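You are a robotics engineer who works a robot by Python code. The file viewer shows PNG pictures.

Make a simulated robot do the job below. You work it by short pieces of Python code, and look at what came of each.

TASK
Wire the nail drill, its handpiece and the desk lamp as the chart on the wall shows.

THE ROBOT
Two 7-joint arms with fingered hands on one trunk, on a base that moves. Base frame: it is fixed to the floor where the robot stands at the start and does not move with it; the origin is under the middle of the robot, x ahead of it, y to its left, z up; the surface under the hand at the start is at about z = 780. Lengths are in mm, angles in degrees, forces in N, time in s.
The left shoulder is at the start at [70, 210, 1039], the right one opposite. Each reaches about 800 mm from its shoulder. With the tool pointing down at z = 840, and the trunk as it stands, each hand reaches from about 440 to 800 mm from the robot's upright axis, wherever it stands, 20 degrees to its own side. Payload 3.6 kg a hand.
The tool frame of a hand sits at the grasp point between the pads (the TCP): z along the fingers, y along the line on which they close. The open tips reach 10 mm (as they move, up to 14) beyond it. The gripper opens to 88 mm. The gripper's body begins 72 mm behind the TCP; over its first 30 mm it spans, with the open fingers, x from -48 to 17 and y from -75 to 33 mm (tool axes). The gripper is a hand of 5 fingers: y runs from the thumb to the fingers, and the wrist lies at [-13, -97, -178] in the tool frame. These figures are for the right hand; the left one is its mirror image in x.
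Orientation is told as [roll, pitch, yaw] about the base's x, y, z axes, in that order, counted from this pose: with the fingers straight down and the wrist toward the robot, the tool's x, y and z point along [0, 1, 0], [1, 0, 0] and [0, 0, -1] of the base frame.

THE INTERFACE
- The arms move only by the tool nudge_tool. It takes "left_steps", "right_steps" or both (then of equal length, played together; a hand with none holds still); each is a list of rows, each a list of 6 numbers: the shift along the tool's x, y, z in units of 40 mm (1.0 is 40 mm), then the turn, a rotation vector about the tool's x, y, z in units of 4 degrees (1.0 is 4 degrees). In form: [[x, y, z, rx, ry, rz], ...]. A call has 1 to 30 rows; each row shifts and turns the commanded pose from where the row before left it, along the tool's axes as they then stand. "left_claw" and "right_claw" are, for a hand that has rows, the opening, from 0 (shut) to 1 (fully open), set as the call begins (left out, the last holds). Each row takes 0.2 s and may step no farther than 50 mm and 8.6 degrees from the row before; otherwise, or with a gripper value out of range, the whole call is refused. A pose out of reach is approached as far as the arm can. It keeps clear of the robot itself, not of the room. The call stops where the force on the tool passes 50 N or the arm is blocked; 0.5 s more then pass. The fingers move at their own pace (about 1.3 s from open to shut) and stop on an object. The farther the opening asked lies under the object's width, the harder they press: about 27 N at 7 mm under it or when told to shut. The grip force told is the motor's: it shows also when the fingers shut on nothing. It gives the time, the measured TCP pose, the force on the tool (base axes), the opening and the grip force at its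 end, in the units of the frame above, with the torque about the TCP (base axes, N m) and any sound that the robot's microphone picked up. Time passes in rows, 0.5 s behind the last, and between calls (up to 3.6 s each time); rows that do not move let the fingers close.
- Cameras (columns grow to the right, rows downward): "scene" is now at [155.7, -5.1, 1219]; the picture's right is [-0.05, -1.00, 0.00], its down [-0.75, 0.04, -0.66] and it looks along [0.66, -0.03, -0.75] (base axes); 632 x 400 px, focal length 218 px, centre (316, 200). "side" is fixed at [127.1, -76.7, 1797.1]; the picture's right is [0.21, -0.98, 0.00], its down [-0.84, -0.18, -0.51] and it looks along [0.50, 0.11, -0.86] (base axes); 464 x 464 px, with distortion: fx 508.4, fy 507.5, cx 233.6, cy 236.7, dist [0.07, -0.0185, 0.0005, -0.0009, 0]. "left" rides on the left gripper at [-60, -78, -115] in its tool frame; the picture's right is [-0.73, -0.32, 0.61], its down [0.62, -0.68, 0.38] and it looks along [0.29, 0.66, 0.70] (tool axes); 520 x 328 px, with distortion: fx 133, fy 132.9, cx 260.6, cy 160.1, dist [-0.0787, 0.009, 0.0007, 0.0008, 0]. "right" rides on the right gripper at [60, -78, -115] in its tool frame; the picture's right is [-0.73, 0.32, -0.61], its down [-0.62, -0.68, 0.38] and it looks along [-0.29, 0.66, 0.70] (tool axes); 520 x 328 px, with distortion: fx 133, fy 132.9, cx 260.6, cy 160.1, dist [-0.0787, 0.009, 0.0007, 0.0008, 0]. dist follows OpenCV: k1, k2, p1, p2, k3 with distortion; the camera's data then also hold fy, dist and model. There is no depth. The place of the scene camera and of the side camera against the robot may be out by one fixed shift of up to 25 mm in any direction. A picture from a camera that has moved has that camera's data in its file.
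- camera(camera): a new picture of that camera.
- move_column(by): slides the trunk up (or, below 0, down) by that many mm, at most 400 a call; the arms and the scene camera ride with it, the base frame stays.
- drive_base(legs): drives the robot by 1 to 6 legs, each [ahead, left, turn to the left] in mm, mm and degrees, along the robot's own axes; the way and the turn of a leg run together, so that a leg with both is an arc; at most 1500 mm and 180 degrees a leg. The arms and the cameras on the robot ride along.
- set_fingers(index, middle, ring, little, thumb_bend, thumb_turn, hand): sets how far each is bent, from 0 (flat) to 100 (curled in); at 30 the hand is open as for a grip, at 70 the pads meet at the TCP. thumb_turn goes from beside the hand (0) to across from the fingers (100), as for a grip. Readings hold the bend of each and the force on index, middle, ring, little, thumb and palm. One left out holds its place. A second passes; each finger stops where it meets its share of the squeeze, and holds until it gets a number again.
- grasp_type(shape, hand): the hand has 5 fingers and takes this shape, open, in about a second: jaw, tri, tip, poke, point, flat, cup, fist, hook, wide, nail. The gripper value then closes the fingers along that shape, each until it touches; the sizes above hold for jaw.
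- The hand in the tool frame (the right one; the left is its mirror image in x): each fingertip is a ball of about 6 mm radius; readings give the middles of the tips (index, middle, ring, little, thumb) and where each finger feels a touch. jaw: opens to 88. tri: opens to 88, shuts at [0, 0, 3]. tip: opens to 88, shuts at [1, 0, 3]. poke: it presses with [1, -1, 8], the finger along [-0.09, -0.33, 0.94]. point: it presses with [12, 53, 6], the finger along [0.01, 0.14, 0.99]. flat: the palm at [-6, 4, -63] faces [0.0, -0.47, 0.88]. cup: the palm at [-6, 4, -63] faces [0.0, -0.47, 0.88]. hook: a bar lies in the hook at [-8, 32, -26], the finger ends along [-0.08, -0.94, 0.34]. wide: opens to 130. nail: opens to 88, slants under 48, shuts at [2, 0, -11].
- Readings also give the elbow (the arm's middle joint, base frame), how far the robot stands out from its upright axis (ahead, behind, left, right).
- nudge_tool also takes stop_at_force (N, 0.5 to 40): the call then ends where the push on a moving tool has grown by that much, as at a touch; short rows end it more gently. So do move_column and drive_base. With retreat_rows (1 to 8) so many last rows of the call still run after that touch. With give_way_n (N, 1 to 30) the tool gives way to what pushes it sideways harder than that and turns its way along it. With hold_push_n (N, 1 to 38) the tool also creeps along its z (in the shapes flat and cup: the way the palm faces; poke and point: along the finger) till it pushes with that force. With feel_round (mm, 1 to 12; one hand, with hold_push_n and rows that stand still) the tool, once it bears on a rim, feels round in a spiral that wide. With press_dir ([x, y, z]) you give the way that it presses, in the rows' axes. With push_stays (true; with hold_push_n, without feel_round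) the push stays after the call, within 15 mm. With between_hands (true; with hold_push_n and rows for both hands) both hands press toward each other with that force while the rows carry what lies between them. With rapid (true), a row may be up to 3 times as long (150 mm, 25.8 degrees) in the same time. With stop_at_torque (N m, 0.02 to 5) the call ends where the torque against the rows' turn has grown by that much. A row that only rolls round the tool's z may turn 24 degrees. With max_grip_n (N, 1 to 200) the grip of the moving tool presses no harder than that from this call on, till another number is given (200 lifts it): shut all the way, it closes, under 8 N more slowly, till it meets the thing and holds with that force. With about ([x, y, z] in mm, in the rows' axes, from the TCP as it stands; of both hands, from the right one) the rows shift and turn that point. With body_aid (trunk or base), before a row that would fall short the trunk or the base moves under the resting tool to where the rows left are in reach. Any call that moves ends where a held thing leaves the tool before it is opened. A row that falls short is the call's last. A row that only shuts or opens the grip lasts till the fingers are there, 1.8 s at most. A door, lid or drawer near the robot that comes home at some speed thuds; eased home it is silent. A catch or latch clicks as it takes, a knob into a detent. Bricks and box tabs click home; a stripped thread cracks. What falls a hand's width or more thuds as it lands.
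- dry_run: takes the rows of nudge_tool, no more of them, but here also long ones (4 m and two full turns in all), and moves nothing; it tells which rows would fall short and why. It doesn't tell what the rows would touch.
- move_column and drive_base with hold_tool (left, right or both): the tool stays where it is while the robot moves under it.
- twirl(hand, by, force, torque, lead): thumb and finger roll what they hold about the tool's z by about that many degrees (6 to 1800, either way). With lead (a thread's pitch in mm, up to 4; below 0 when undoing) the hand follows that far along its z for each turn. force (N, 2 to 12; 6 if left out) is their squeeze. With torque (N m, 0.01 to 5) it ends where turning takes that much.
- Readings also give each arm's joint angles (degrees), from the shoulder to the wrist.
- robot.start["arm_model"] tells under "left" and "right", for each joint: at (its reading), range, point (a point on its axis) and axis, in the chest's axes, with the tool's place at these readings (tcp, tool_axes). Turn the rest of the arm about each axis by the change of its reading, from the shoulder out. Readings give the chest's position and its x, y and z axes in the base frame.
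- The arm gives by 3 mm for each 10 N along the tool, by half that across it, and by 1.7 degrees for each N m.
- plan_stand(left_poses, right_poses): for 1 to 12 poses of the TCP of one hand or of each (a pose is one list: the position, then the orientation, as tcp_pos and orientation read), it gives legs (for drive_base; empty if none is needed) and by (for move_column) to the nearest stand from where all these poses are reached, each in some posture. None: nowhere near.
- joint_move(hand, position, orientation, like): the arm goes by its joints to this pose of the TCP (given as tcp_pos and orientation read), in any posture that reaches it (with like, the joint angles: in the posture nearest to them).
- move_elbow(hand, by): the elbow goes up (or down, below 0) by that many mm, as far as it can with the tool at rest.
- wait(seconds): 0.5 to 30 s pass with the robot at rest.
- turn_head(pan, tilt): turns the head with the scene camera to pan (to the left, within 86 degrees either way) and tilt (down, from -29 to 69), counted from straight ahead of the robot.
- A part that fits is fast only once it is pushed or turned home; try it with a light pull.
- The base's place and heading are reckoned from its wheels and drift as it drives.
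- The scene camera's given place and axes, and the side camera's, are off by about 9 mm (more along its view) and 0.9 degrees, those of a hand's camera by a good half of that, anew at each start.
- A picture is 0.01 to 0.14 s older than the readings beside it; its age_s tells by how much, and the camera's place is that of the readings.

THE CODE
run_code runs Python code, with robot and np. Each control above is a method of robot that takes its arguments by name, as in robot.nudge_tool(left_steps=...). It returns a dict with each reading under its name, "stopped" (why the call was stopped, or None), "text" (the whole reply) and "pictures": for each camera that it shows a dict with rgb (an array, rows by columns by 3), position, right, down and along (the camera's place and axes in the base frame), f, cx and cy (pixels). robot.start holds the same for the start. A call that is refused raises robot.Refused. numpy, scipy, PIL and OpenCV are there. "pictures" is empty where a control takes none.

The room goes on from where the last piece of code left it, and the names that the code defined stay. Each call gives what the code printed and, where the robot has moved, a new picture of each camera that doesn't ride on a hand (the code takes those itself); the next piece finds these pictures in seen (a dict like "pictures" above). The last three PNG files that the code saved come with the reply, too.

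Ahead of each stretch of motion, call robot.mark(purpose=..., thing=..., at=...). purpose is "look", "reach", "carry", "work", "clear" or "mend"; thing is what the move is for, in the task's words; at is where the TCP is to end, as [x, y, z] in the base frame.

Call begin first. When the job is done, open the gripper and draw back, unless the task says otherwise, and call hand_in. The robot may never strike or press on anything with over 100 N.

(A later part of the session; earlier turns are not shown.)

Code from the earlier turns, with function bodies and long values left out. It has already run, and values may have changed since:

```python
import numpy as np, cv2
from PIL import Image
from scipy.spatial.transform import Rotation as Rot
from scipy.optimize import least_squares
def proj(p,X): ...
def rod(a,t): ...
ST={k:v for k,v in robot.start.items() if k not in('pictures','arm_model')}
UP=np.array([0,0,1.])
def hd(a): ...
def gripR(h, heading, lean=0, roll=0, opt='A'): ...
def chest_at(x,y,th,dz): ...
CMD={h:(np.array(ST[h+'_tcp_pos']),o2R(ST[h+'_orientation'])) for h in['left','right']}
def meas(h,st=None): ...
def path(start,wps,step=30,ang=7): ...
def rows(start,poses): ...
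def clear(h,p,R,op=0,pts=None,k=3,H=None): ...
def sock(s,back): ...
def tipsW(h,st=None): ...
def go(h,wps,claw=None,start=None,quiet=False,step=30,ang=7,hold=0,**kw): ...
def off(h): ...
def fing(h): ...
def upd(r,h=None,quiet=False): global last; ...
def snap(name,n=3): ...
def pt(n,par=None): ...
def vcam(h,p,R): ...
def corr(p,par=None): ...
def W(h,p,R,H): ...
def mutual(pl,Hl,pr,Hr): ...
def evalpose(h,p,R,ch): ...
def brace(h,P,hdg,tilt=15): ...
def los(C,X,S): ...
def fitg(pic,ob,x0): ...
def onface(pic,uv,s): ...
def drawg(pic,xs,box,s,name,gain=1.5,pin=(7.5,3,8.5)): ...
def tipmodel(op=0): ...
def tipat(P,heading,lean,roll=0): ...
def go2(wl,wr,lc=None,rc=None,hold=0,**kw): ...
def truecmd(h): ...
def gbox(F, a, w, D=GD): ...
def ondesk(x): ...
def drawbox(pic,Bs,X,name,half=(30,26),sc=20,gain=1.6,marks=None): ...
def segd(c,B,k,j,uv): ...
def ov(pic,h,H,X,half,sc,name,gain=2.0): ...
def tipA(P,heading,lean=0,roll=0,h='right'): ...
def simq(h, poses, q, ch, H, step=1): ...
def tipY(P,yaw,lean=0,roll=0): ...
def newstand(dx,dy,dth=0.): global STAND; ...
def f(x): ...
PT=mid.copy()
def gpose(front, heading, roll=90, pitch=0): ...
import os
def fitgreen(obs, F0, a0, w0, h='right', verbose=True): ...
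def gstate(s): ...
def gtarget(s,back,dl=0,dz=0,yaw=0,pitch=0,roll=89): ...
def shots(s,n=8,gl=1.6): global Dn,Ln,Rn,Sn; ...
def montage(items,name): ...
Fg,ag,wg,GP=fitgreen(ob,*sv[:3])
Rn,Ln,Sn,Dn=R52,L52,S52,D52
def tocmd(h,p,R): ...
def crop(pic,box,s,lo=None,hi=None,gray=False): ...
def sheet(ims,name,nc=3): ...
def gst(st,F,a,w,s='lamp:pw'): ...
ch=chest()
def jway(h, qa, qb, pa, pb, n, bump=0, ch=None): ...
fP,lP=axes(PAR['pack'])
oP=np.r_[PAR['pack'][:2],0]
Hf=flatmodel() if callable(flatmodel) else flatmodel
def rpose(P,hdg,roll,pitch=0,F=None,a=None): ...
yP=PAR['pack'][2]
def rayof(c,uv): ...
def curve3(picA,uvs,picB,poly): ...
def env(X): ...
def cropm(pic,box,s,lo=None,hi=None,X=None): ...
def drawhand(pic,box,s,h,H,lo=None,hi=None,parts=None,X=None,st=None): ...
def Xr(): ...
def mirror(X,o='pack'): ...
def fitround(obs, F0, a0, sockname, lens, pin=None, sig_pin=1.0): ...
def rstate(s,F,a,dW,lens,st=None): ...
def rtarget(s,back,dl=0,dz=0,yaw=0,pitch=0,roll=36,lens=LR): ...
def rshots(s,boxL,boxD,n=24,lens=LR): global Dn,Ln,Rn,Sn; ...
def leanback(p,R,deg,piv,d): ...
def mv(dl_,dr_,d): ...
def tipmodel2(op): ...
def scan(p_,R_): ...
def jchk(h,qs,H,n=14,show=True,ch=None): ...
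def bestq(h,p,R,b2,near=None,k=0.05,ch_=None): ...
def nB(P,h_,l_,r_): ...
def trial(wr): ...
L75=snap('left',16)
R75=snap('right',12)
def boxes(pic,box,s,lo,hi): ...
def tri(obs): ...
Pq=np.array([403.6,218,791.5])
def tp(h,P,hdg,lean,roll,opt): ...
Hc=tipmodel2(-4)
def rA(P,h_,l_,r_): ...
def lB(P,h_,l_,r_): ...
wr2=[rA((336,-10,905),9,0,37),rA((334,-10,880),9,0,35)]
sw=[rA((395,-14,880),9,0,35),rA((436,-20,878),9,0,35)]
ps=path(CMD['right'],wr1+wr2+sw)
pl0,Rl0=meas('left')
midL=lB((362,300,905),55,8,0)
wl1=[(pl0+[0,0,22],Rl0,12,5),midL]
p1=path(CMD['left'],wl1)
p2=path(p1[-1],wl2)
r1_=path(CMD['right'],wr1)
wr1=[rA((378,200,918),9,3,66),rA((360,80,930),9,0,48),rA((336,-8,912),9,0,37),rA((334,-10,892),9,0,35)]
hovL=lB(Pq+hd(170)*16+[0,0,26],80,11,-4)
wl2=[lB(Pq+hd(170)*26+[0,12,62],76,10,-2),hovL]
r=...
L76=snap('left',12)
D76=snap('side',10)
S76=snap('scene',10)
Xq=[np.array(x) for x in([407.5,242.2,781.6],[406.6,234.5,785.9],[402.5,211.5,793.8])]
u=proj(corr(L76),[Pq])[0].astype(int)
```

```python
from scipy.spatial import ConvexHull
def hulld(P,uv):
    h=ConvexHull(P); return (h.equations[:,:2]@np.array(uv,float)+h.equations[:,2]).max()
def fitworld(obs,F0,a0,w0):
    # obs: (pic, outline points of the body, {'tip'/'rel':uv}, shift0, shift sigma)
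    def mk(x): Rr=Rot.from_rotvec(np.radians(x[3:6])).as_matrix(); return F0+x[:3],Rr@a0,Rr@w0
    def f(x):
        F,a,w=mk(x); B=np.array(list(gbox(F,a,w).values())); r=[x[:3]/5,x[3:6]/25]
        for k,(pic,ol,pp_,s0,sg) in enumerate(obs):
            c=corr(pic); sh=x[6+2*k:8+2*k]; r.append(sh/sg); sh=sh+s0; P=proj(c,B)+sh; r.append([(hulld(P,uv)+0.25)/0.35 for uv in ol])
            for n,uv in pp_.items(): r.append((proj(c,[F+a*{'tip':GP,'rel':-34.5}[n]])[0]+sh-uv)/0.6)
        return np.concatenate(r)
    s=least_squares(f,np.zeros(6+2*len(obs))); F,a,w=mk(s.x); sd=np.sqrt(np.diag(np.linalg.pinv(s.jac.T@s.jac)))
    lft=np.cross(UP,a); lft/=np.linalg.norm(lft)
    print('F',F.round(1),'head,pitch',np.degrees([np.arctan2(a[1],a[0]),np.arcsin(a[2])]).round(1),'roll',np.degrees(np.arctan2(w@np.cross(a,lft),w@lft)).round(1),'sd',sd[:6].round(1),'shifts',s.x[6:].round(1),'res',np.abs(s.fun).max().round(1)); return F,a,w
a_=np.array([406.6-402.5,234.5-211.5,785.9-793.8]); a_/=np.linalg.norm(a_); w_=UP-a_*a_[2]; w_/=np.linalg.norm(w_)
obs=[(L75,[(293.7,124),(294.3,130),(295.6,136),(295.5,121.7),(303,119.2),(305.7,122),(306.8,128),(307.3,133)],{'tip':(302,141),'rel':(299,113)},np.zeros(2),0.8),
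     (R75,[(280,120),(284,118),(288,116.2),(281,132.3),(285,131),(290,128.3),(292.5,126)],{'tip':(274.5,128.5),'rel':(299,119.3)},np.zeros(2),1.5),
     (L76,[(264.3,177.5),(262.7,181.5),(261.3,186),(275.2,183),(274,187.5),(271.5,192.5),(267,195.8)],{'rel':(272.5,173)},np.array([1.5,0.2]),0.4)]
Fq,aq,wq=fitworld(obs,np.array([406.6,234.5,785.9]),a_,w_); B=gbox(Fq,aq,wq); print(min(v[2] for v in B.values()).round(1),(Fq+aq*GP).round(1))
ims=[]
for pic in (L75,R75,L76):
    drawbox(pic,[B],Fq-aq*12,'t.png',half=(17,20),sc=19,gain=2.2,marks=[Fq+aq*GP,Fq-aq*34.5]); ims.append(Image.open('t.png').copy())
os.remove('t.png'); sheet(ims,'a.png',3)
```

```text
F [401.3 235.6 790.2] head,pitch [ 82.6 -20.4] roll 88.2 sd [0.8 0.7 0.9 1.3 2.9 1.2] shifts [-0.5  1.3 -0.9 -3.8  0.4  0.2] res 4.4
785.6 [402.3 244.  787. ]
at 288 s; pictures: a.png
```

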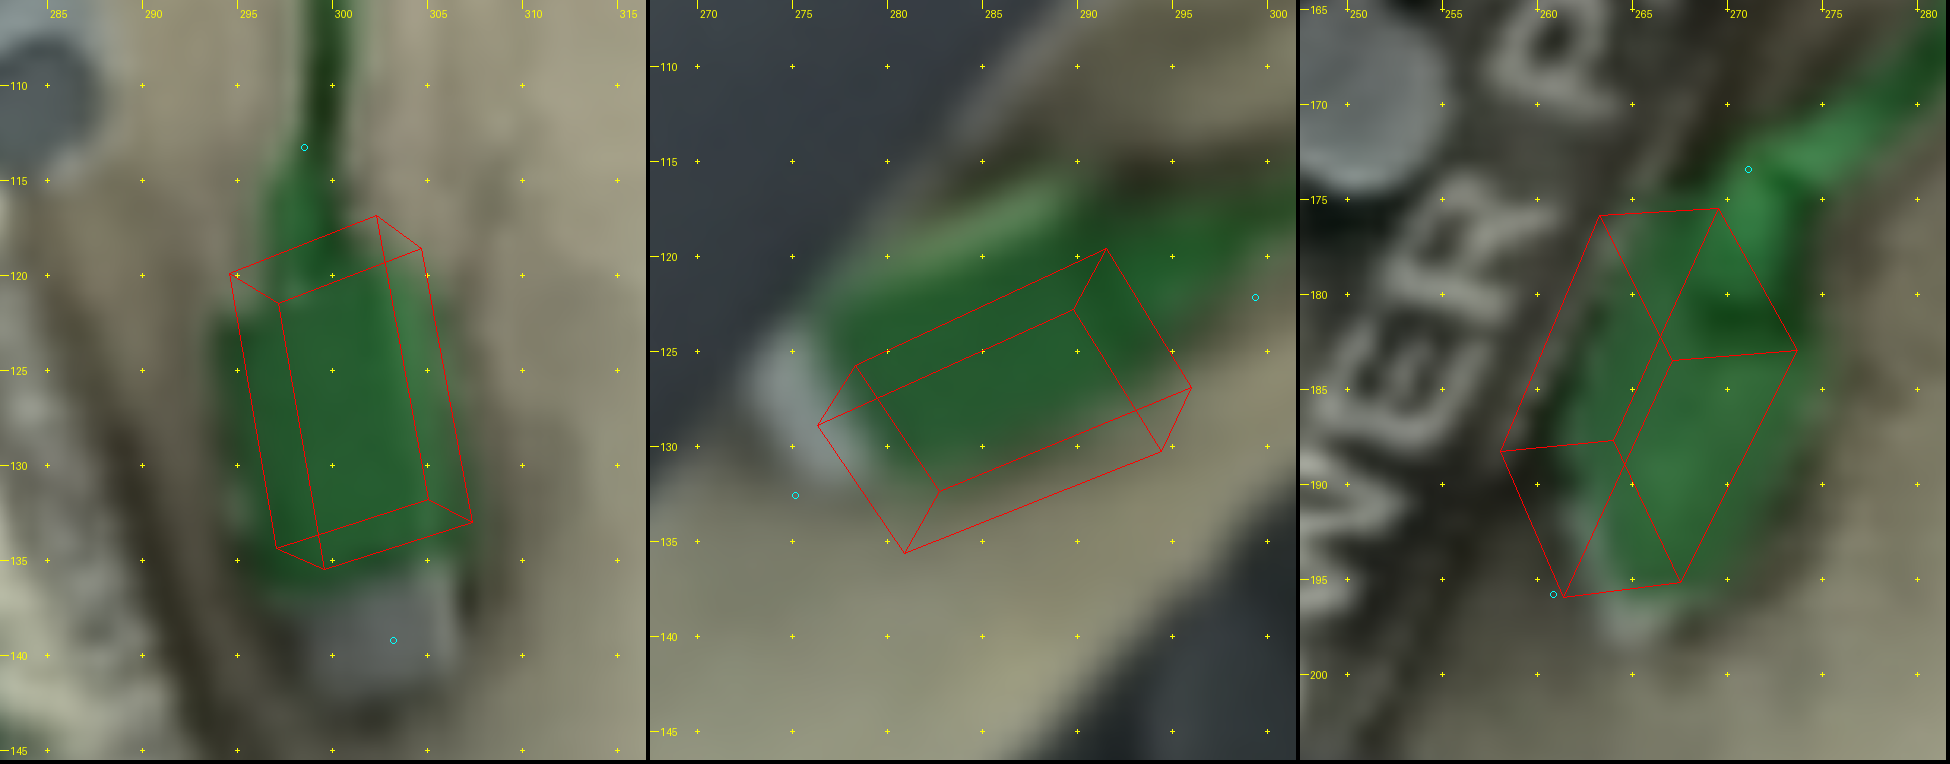

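```python
def fitworld(obs,F0,a0,w0,tipz=None):
    def mk(x): Rr=Rot.from_rotvec(np.radians(x[3:6])).as_matrix(); return F0+x[:3],Rr@a0,Rr@w0
    def f(x):
        F,a,w=mk(x); B=np.array(list(gbox(F,a,w).values())); r=[x[:3]/5,x[3:6]/25]
        if tipz: r.append([((F+a*GP)[2]-tipz)/0.7])
        for k,(pic,ol,pp_,s0,sg) in enumerate(obs):
            c=corr(pic); sh=x[6+2*k:8+2*k]; r.append(sh/sg); sh=sh+s0; P=proj(c,B)+sh; r.append([(hulld(P,uv)+0.25)/0.35 for uv in ol])
            for n,uv in pp_.items(): r.append((proj(c,[F+a*{'tip':GP,'rel':-34.5}[n]])[0]+sh-uv)/0.6)
        return np.concatenate(r)
    s=least_squares(f,np.zeros(6+2*len(obs))); F,a,w=mk(s.x); sd=np.sqrt(np.diag(np.linalg.pinv(s.jac.T@s.jac)))
    lft=np.cross(UP,a); lft/=np.linalg.norm(lft)
    print('F',F.round(1),'head,pitch',np.degrees([np.arctan2(a[1],a[0]),np.arcsin(a[2])]).round(1),'roll',np.degrees(np.arctan2(w@np.cross(a,lft),w@lft)).round(1),'sd',sd[:6].round(1),'shifts',s.x[6:].round(1),'res',np.abs(s.fun).max().round(1)); return F,a,w
obs[0]=obs[0][:3]+(np.array([1.0,0.]),1.5); obs[1]=obs[1][:4]+(5,)
Fq,aq,wq=fitworld(obs,np.array([406.6,234.5,785.9]),a_,w_,782.6); B=gbox(Fq,aq,wq); print(min(v[2] for v in B.values()).round(1),(Fq+aq*GP).round(1),(Fq-aq*17).round(1))
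D76=snap('side',16); ims=[]
for pic in (L75,D76,L76):
    drawbox(pic,[B],Fq-aq*12,'t.png',half=(17,20),sc=19,gain=2.2,marks=[Fq+aq*GP,Fq-aq*34.5]+list(tipsW('left')[[0,4]])); ims.append(Image.open('t.png').copy())
os.remove('t.png'); sheet(ims,'a.png',3)
```

```text
F [402.  235.6 787.7] head,pitch [ 82.  -23.3] roll 87.4 sd [0.9 0.8 0.6 1.3 2.8 1.2] shifts [-1.7  0.5 -0.9 -2.9 -0.1  0. ] res 4.6
783.2 [403.1 243.7 784.2] [399.8 220.1 794.4]
at 288 s; pictures: a.png
```

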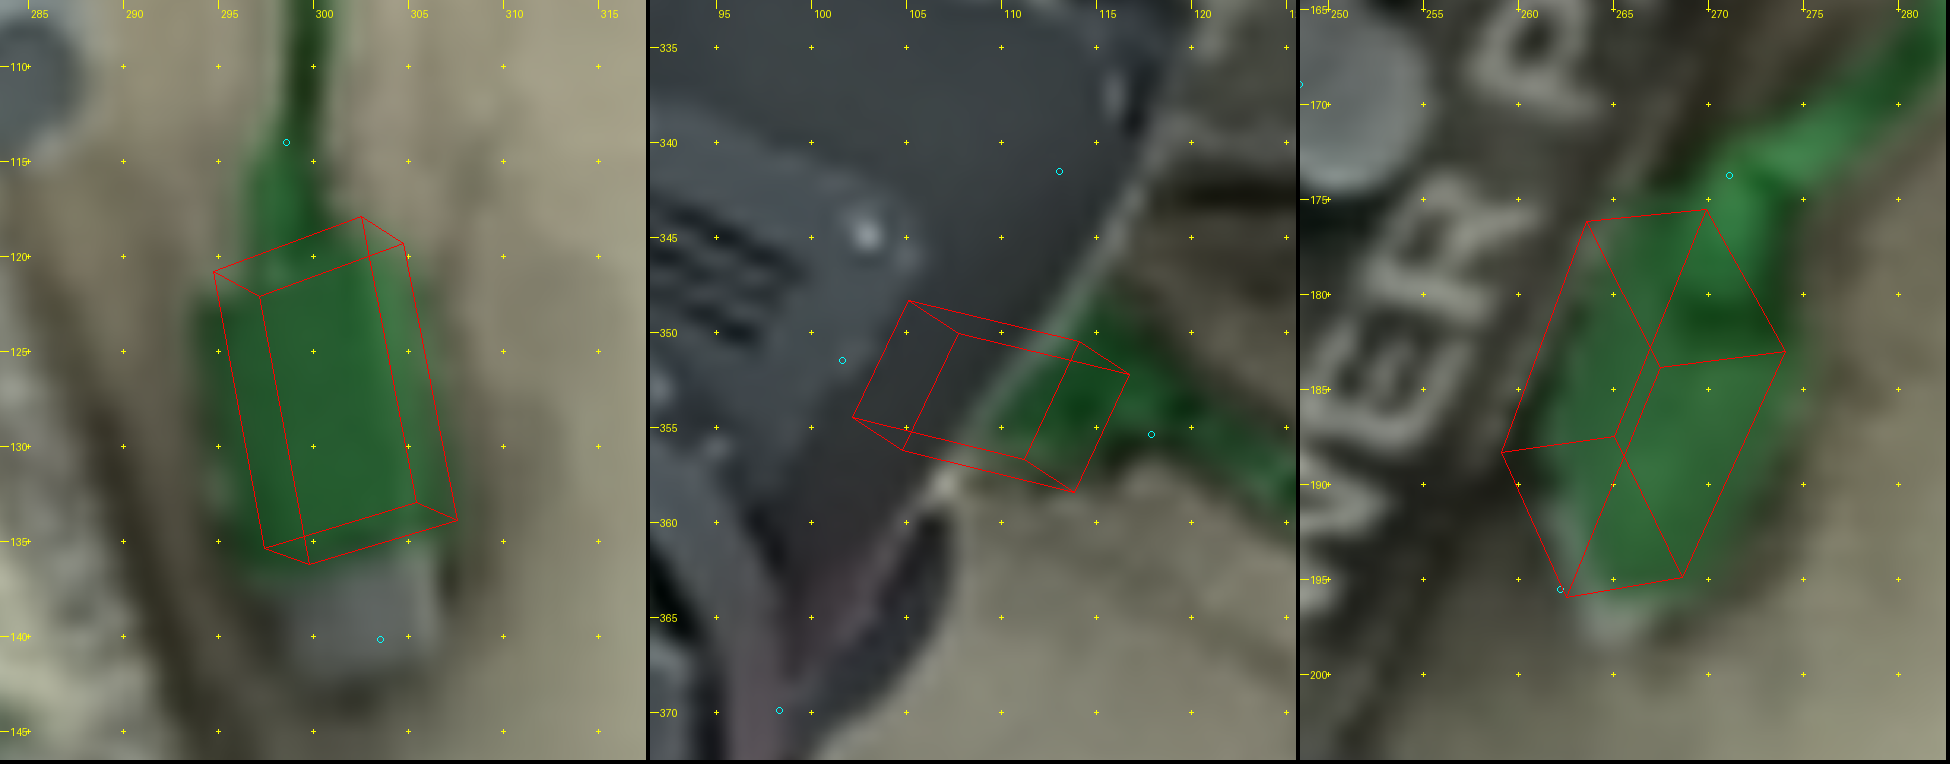

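```python
pc_,Rc_=CMD['left']; T=tipsW('left')[[0,4]]
pg=pc_-hd(82)*1.5+UP*(793.3-T[:,2].mean()); print(clear('left',pg,Rc_,H=tipmodel2(17.5)))
robot.mark(purpose='mend',thing='green plug, picked up again',at=pg.round(1).tolist())
r=go('left',[(pg+[0,0,8],Rc_,8,5),(pg,Rc_,4,5)],stop_at_force=2.5); print(tipsW('left')[[0,4]].round(1),ST['left_finger forces'])
if not r['stopped']:
    r=go('left',[CMD['left']],claw=0.0,max_grip_n=10,hold=5); fing('left'); print(tipsW('left')[[0,4]].round(1))
L77=snap('left',14); D77=snap('side',10); R77=snap('right',8)
u=proj(corr(L77),[tipsW('left')[[0,4]].mean(0)])[0].astype(int); cropm(L77,(u[0]-28,u[1]-26,u[0]+28,u[1]+26),18,5,130,list(tipsW('left')[[0,4]])).save('a.png')
crop(D77,(85,325,145,385),14,5,150).save('b.png')
```

```text
[(5, 'pack', 'index'), (14, 'r2', 'index'), (21, 'drill', 'cam')]
t 289.6 stopped: None
  left [388.0, 217.6, 795.5] [10.6, -3.6, -10.0] F [0.5, 1.4, 0.3] T [0.01, -0.03, -0.01] open 46.8 grip 0.1 q [56.0, 11.0, -107.0, 97.0, 9.0, -78.0, 84.0]
  > left joints allow a turn about the tool's z of: [70.0, 0.0]
[[417.1 213.2 794.4]
 [359.1 223.1 790.8]] [0.0, 0.0, 0.0, 0.0, 0.0, 0.1]
t 292.4 stopped: None
  left [387.6, 217.7, 795.5] [10.6, -3.6, -10.0] F [0.5, 0.5, 0.0] T [-0.02, 0.01, -0.02] open 12.6 grip 10.4 q [56.0, 11.0, -107.0, 97.0, 9.0, -78.0, 84.0]
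  > left joints allow a turn about the tool's z of: [70.0, 0.0]
  tips [[-1.1, 12.8, 2.9], [-0.1, -13.3, 3.2]] ff [8.8, 0.0, 0.1, 0.1, 8.9, 0.1] touch [[-1.2, 9.1, 3.3], None, None, None, [0.0, -8.7, 2.8]]
[[400.3 214.9 793.3]
 [374.8 220.5 791.5]]
at 292 s; pictures: scene, side, a.png, b.png
```

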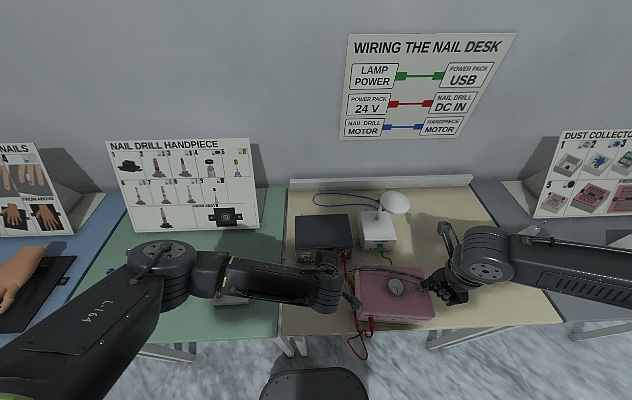

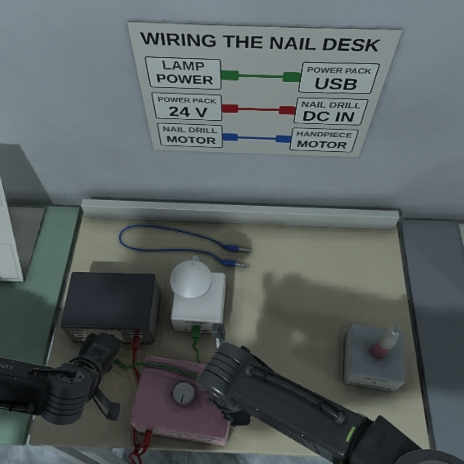

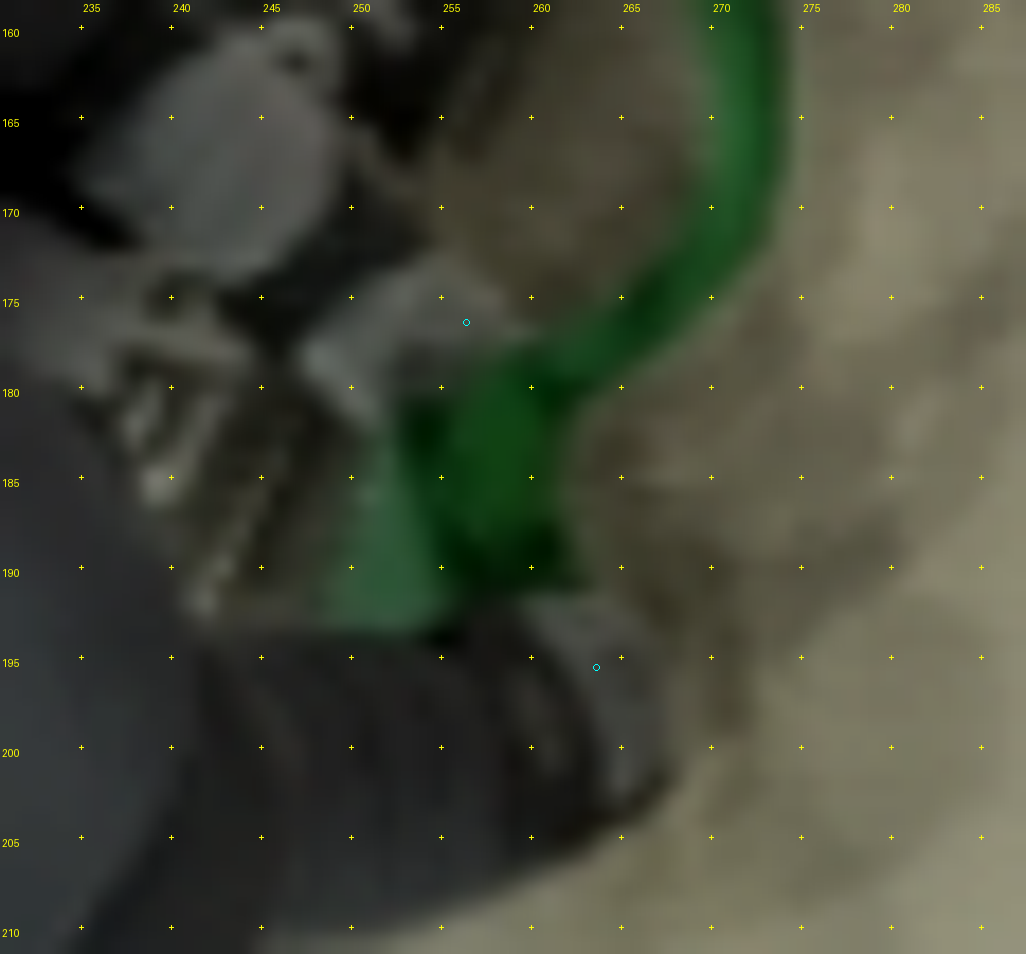

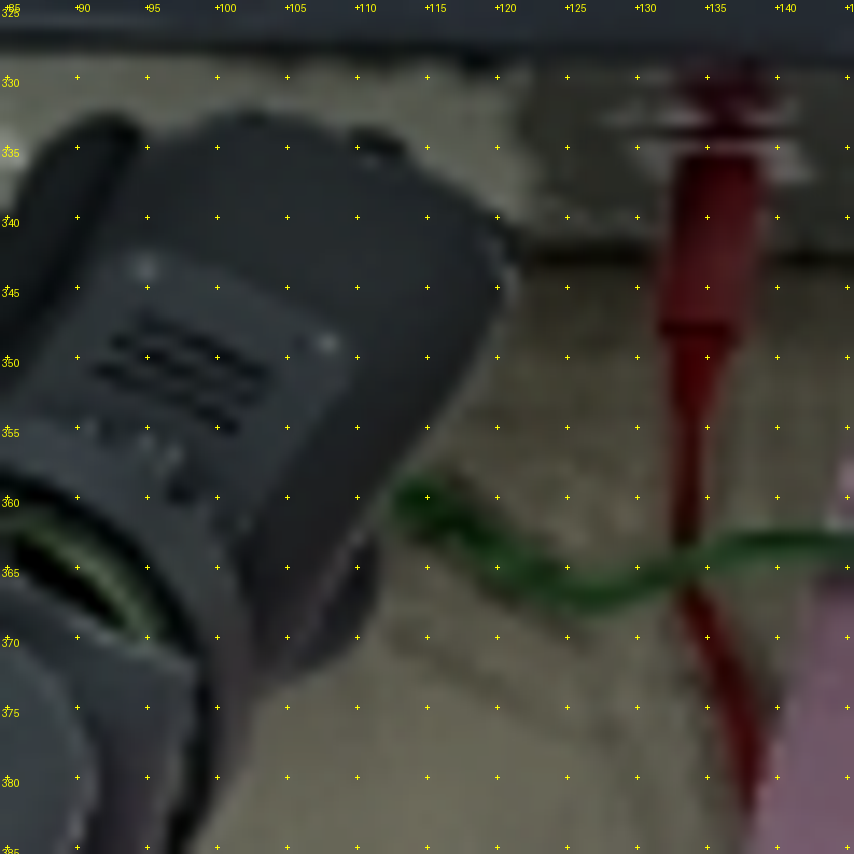

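```python
sw=[rA((342,-10,884),9,0,35)+(8,5),rA((395,-14,884),9,0,35)+(8,5),rA((436,-20,882),9,0,35)+(8,5)]
robot.mark(purpose='mend',thing='green cable, swept off the drill',at=sw[-1][0].round(1).tolist())
r=go('right',sw,stop_at_force=3.5); fing('left')
D78=snap('side',8); S78=snap('scene',8); R78=snap('right',8); L78=snap('left',8)
sheet([crop(D78,(90,290,290,440),4,0,180),crop(S78,(310,205,470,335),5,0,180)],'a.png',2)
Image.fromarray(np.clip(R78['rgb']*1.5,0,255).astype(np.uint8)).resize((1300,820),Image.BICUBIC).save('b.png')
```

```text
t 297.9 stopped: None
  right [436.1, -23.4, 882.5] [-0.1, 35.0, -81.1] F [1.1, -0.6, -0.1] T [-0.02, 0.0, -0.04] open 8.1 grip 0.0 q [83.0, 69.0, -111.0, 111.0, 76.0, -67.0, 137.0]
  > right joints allow a turn about the tool's z of: [80.0, -190.0]
  tips [[-1.1, 12.8, 2.9], [-2.0, -12.5, 2.9]] ff [9.0, 0.0, 0.0, 0.1, 9.0, 0.0] touch [[-0.6, 9.4, 2.9], None, None, None, [-1.5, -8.6, 2.4]]
at 298 s; pictures: scene, side, a.png, b.png
```

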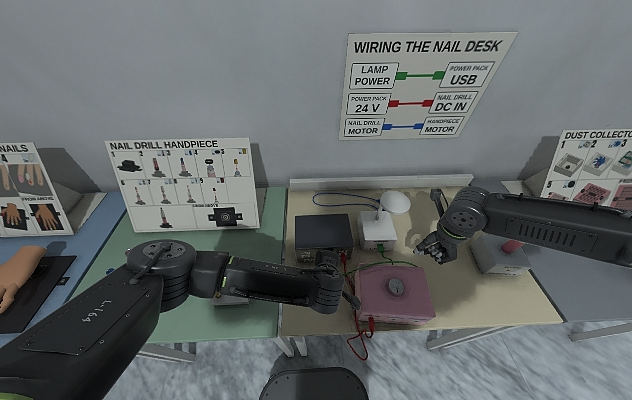

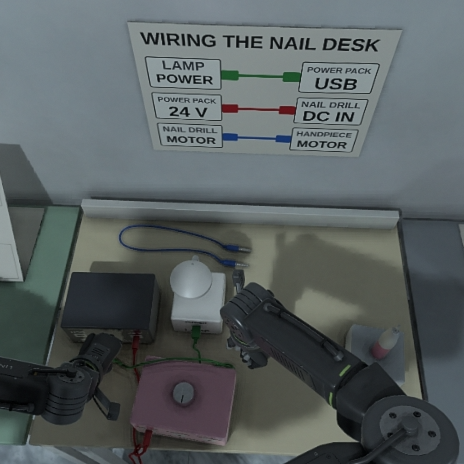

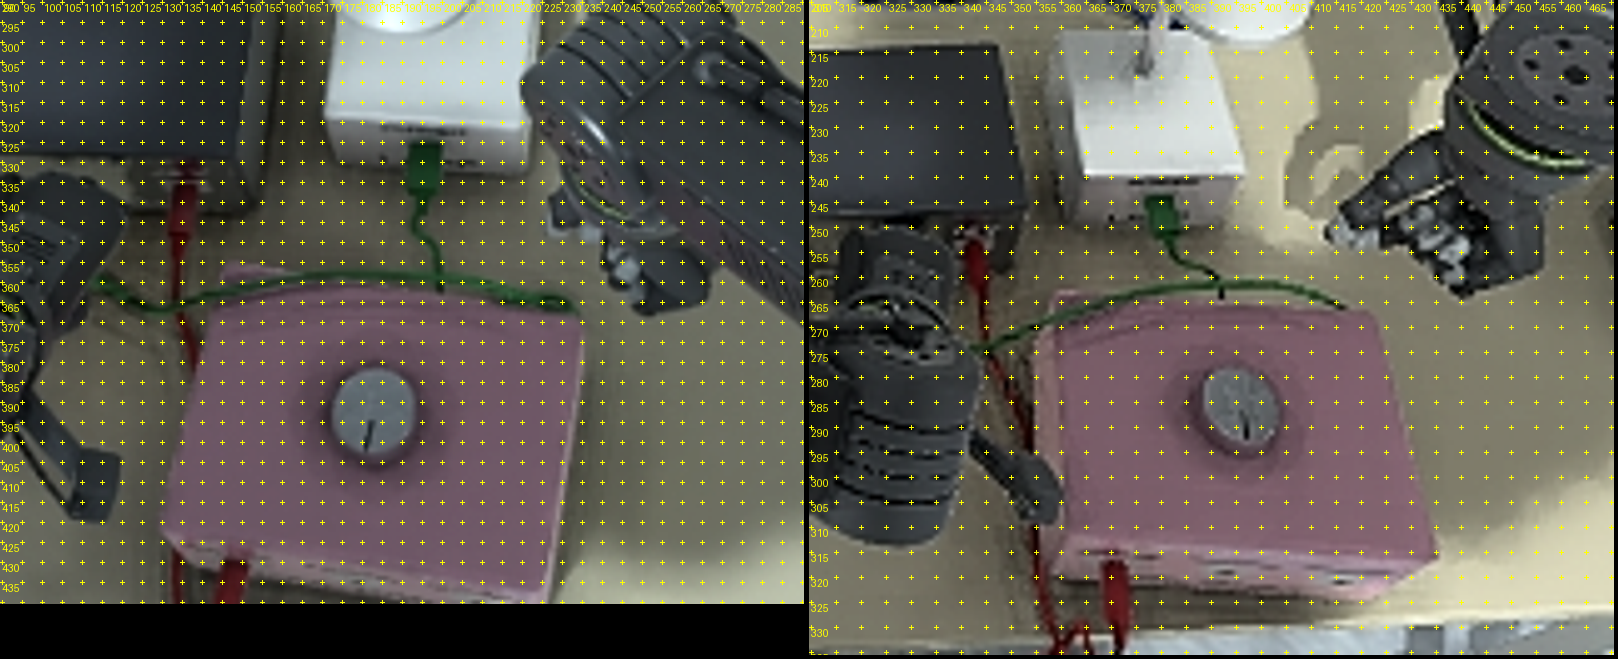

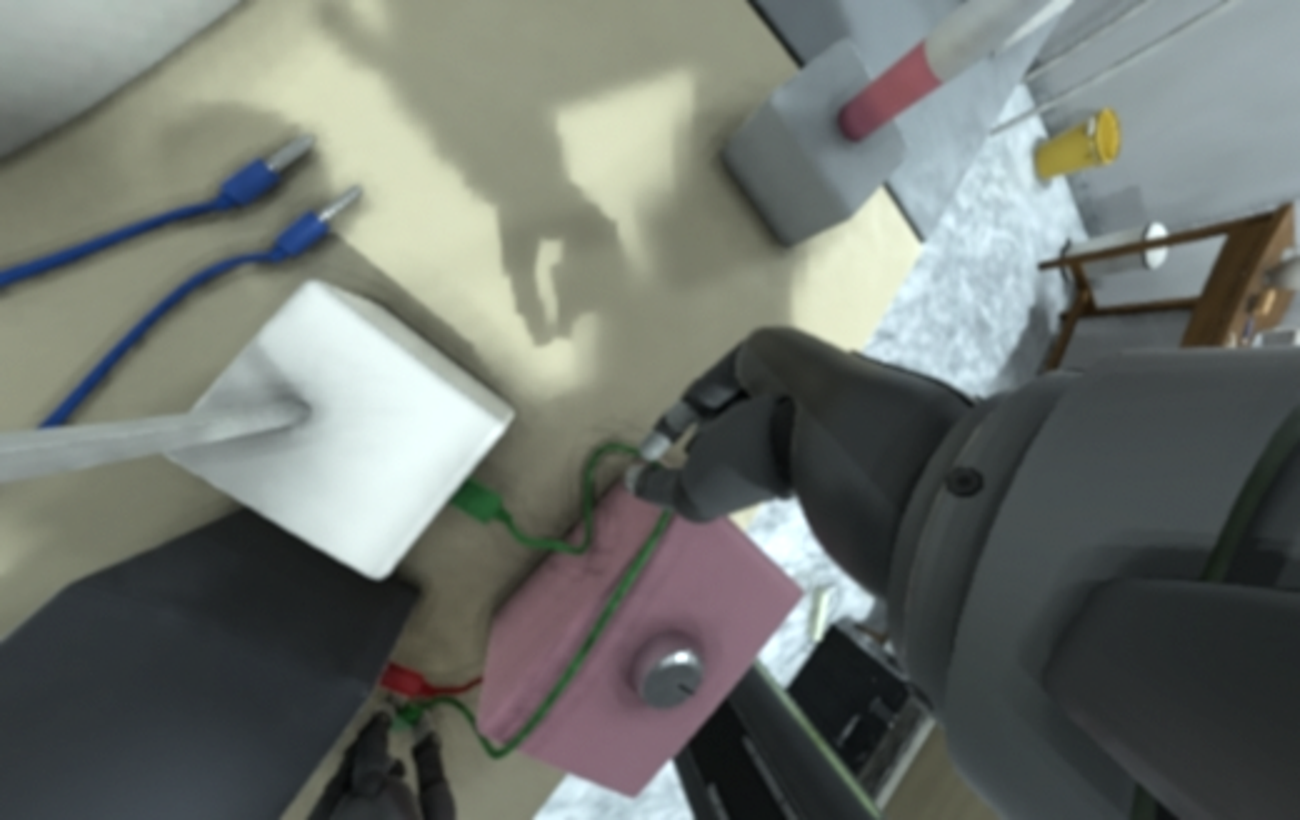

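```python
L78=snap('left',20)
pl,Rl=meas('left'); pinL=(np.array(ST['left_fingertips'])[0]+np.array(ST['left_fingertips'])[4])/2; pinL=np.array([-0.9,-0.1,3.0])
a_=hd(80)*np.cos(np.radians(23))-UP*np.sin(np.radians(23)); aL=Rl.T@a_; aL[1]=0; aL/=np.linalg.norm(aL); wL=np.cross(aL,[0,1,0]); wL*=np.sign((Rl@wL)[2]); FL=pinL+aL*19; print(aL.round(2),wL.round(2),FL.round(1))
def lnow(st=None): p,R=meas('left',st); return gbox(p+R@FL,R@aL,R@wL)
def lpts(st=None): p,R=meas('left',st); return [p+R@(FL+aL*l) for l in (GP,0,-24.2,-34.5)]
ims=[]
for pic,half,sc in((L78,(20,22),22),(R78,(14,15),30)):
    drawbox(pic,[lnow()],lpts()[2],'t.png',half=half,sc=sc,gain=2.4,marks=lpts()+list(tipsW('left')[[0,4]])); ims.append(Image.open('t.png').copy())
os.remove('t.png'); sheet(ims,'a.png',2)
def lpose(front,heading,roll=0,pitch=0):
    A=hd(heading)*np.cos(np.radians(pitch))+UP*np.sin(np.radians(pitch)); up=UP-A*A[2]; up/=np.linalg.norm(up); w=rod(A,np.radians(roll))@up
    R=np.array([A,w,np.cross(A,w)]).T@np.array([aL,wL,np.cross(aL,wL)]); return np.array(front,float)-R@FL,R
HfR={k:v for k,v in Hf.items()}
for (df,dl,hdg,tilt) in ((55,-15,55,28),(55,-25,45,28),(50,-30,35,28),(60,-10,62,28)):
    P=oP+fP*df+lP*dl+UP*868; pr=brace('right',P,hdg,tilt); sc,d=evalpose('right',*pr,ch); c=vcam('right',*pr); li=lpose(sock('pack:usb',0),yP); li2=lpose(sock('pack:usb',14),yP)
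    X=sock('pack:usb',5); A1=W('left',*li2,tipmodel2(0))[0]; AR=W('right',*pr,{k:v for k,v in Hf.items() if k!='cam'})[0]
    print((df,dl,hdg),sc.round()[1].tolist(),clear('right',*pr,H=Hf,k=3),mutual(li,tipmodel2(0),pr,Hf),c['position'].round(),round(np.linalg.norm(X-c['position'])),proj(c,[X])[0].round(),los(c['position'],X,AR),los(c['position'],X,A1))
print(clear('left',*li,H=tipmodel2(0)))
```

```text
[0.83 0.   0.55] [ 0.55 -0.   -0.83] [14.9 -0.1 13.5]
(55, -15, 55) [22.0, 31.0] [(-1, 'pack', 'middle'), (29, 'head', 'flange'), (50, 'drill', 'thumb')] (42, 'ring', 'thumb') [332. 127. 962.] 226 [230. 108.] 18 8
(55, -25, 45) [14.0, 27.0] [(-1, 'pack', 'middle'), (48, 'head', 'flange'), (51, 'drill', 'thumb')] (42, 'ring', 'thumb') [319. 146. 962.] 218 [222. 106.] 19 4
(50, -30, 35) [4.0, 24.0] [(-1, 'pack', 'middle'), (55, 'drill', 'thumb'), (57, 'lamp', 'little')] (37, 'ring', 'thumb') [305. 170. 962.] 210 [218. 109.] 20 0
(60, -10, 62) [21.0, 24.0] [(-1, 'pack', 'middle'), (8, 'head', 'wrist'), (53, 'drill', 'thumb')] (47, 'ring', 'thumb') [349. 115. 962.] 229 [231. 107.] 16 12
[(9, 'pack', 'little'), (70, 'r2', 'index'), (107, 'drill', 'index')]
at 298 s; pictures: a.png
```

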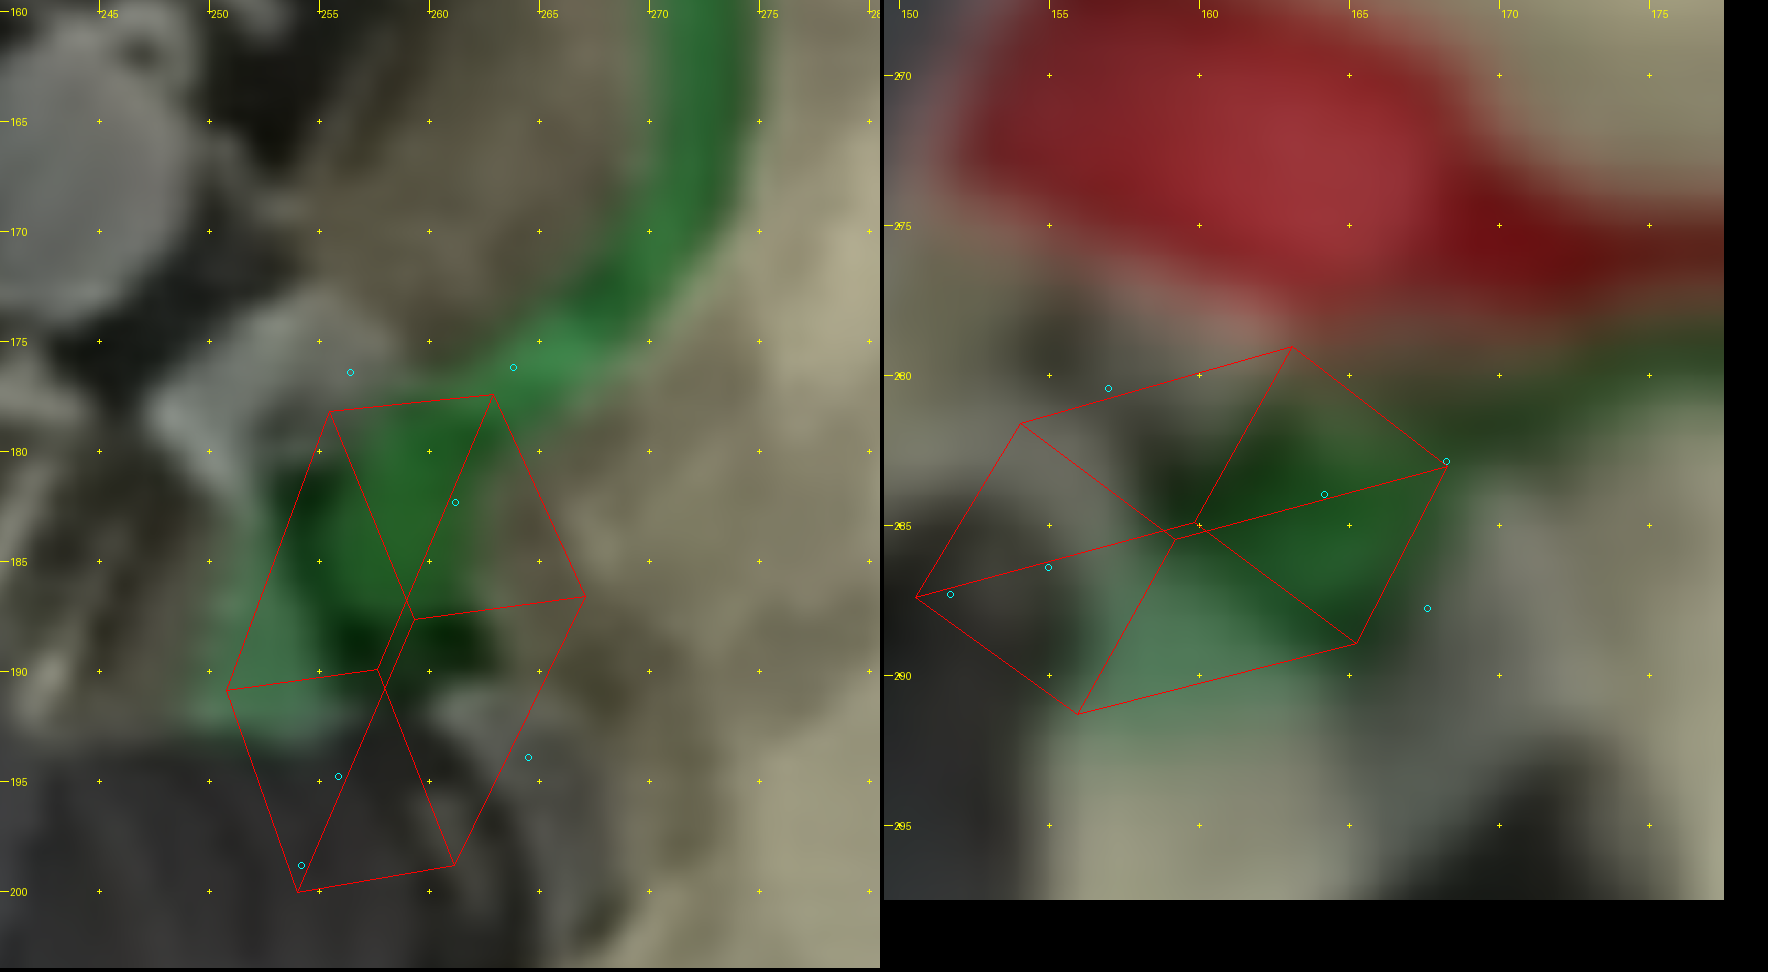

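```python
FL=pinL+aL*20.5+wL*1.2
PBr=oP+fP*55-lP*20; prh=brace('right',PBr+UP*874,51,28)
mid=brace('right',[468,40,925],45,32)
w1=[rA((425,-45,915),0,0,26)+(20,7),tipY([415,-70,935],-35,0,6)+(25,7.8),mid+(25,7.8)]
w2=[brace('right',[478,150,900],49,29)+(28,5),prh+(16,5)]
p1=path(CMD['right'],w1); p2=path(p1[-1],w2); print(len(p1),len(p2),mid[0].round())
print(sorted(clear('right',*x,H=Hc,k=1)[0]+(k,) for k,x in enumerate(p1))[:2],sorted(clear('right',*x,H=Hf,k=1)[0]+(k,) for k,x in enumerate([p1[-1]]+p2))[:4],min(mutual(meas('left'),tipmodel2(0),x,Hf) for x in p2))
simq('right',p1+p2,np.array(ST['right_joint angles']),ch,Hf,5)
t_=robot.dry_run(right_steps=rows(CMD['right'],p1+p2[1::2]))['text']; print(t_[:200])
```

```text
22 9 [401. -20. 914.]
[(34, 'drill', 'index', 0), (37, 'drill', 'index', 21)] [(5, 'pack', 'middle', 9), (11, 'pack', 'middle', 8), (16, 'pack', 'middle', 7), (19, 'head', 'palm', 4)] (18, 'palm', 'thumb')
margin 2 hand clearance (5, 'pack', 'middle', 30)
[[ 100   67 -129  112   78  -65  142]
 [ 110   68 -137  122   65  -74  139]
 [ 110   76 -138  131   43  -75  112]
 [  93   85 -122  133   35  -57   75]
 [  74   86 -103  128   51  -38   28]
 [  78   65 -113  123   37  -36   42]
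 [  77   50 -115  115   30  -37   54]]
every row is in reach
right fingertips at the last pose, as now bent (base frame): [[428.0, 149.0, 859.0], [426.0, 136.0, 902.0], [435.0, 126.0, 909.0], [441.0, 120.0, 916.0], [418.0, 133.0, 860.0]]
at 298 s; pictures: scene, side
```

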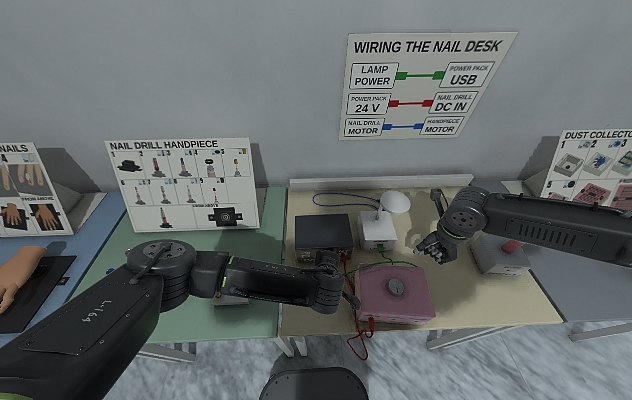

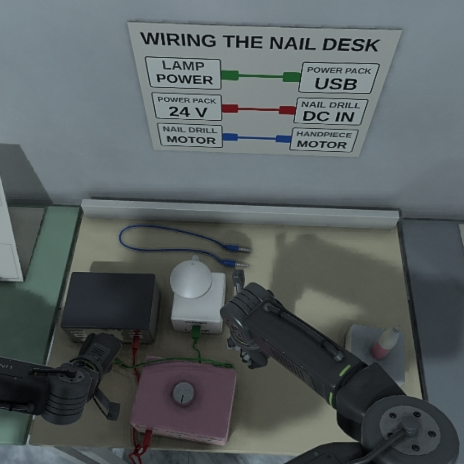

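```python
pl,Rl=meas('left'); Fw=pl+Rl@FL
wl=[lpose(Fw+[-3,3,16],74,-2,-17)+(6,3),lpose((390,262,818),48,0,-6)+(7,4),lpose((393,278,823),22,0,-1)+(6,4),lpose(sock('pack:usb',22)+UP*1,yP,0,0)+(5,3)]
Pl=path(CMD['left'],wl); print(len(Pl),min(clear('left',*x,H=tipmodel2(0),k=1)[0] for x in Pl))
robot.mark(purpose='carry',thing='green plug to the power pack USB socket',at=wl[-1][0].round(1).tolist())
r=go2(wl,w1,lc=0.0,max_grip_n=16,stop_at_force=4); fing('left')
if r and not r['stopped']:
    upd(robot.grasp_type(shape='flat',hand='right'),'right',True)
    w2=[brace('right',[472,150,900],49,29)+(28,5),prh+(16,5)]; p2=path(CMD['right'],w2)
    print(min(mutual(meas('left'),tipmodel2(0),x,Hf) for x in p2))
    robot.mark(purpose='reach',thing='power pack top, to hold it down',at=prh[0].round(1).tolist())
    r=go('right',w2); print(tipsW('right')[:3].round(1))
    if not r['stopped']:
        pr,Rr=CMD['right']; robot.mark(purpose='work',thing='power pack, held down by the right hand',at=(pr-UP*7).round(1).tolist())
        r=go('right',[(pr-UP*4,Rr,2,5)],hold=7,hold_push_n=17,press_dir=[float(v) for v in Rr.T@-UP],push_stays=True); print(tipsW('right')[:3].round(1),ST['right_finger forces'])
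def lshots():
    global Rn,Ln,Dn,Sn
    Rn,Ln,Dn,Sn=snap('right',16),snap('left',16),snap('side',20),snap('scene',16); X=lpts(); Xm=list(mirror(X)[:2]); mk=X+Xm+[pt('pack:usb')]; ims=[]
    for pic,half,sc,g in((Ln,(20,22),22,2.6),(Rn,(20,22),22,2.4),(Dn,(15,15),30,2.4),(Sn,(13,13),34,2.4)):
        drawbox(pic,[lnow()],X[1],'t.png',half=half,sc=sc,gain=g,marks=mk); ims.append(Image.open('t.png').copy())
    os.remove('t.png'); sheet(ims[:2],'a.png',2); sheet(ims[2:],'b.png',2)
lshots(); R79,L79,D79,S79=Rn,Ln,Dn,Sn
```

```text
22 (13, 'pack', 'middle')
t 304.1 stopped: None
  left [373.9, 278.0, 821.6] [32.9, 0.0, -79.5] F [0.3, 0.2, -0.2] T [0.01, -0.02, 0.01] open 11.1 grip 16.2 q [76.0, 28.0, -129.0, 112.0, -7.0, -36.0, 46.0]
  right [400.0, -20.4, 913.1] [-3.2, 3.6, 46.8] F [0.0, 0.3, 0.6] T [-0.02, -0.03, 0.02] open 8.1 grip 0.1 q [89.0, 86.0, -120.0, 128.0, 56.0, -34.0, 18.0]
  > left joints allow a turn about the tool's z of: [40.0, -140.0]
  > right joints allow a turn about the tool's z of: [60.0, -170.0]
  tips [[-1.2, 10.7, 2.7], [-3.1, -11.5, 2.9]] ff [15.5, 0.0, 0.0, 0.1, 15.2, 0.1] touch [[-0.7, 7.9, 3.0], None, None, None, [-2.8, -8.9, 3.0]]
(56, 'little', 'thumb')
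t 307.5 stopped: None
  right [425.5, 154.6, 858.1] [-3.6, 0.3, 52.9] F [-0.9, -0.3, 0.4] T [0.0, 0.0, 0.0] open 0.0 grip 0.0 q [75.0, 51.0, -112.0, 117.0, 30.0, -39.0, 52.0]
  > right joints allow a turn about the tool's z of: [50.0, -20.0]
[[465.6 225.2 876.9]
 [485.4 220.6 874.9]
 [497.5 204.7 880.3]]
t 310.0 stopped: None
  right [427.8, 156.2, 844.7] [-3.6, -2.9, 53.1] F [-2.7, -5.1, 17.1] T [1.23, -0.96, -0.04] open 0.0 grip 0.1 q [70.0, 52.0, -110.0, 114.0, 24.0, -35.0, 54.0]
  > right joints allow a turn about the tool's z of: [50.0, -30.0]
[[467.  227.7 869. ]
 [488.9 224.2 868.4]
 [496.9 205.  870.2]] [5.7, 10.3, 0.7, 0.0, 0.0, 0.0]
at 310 s; pictures: scene, side, a.png, b.png
```

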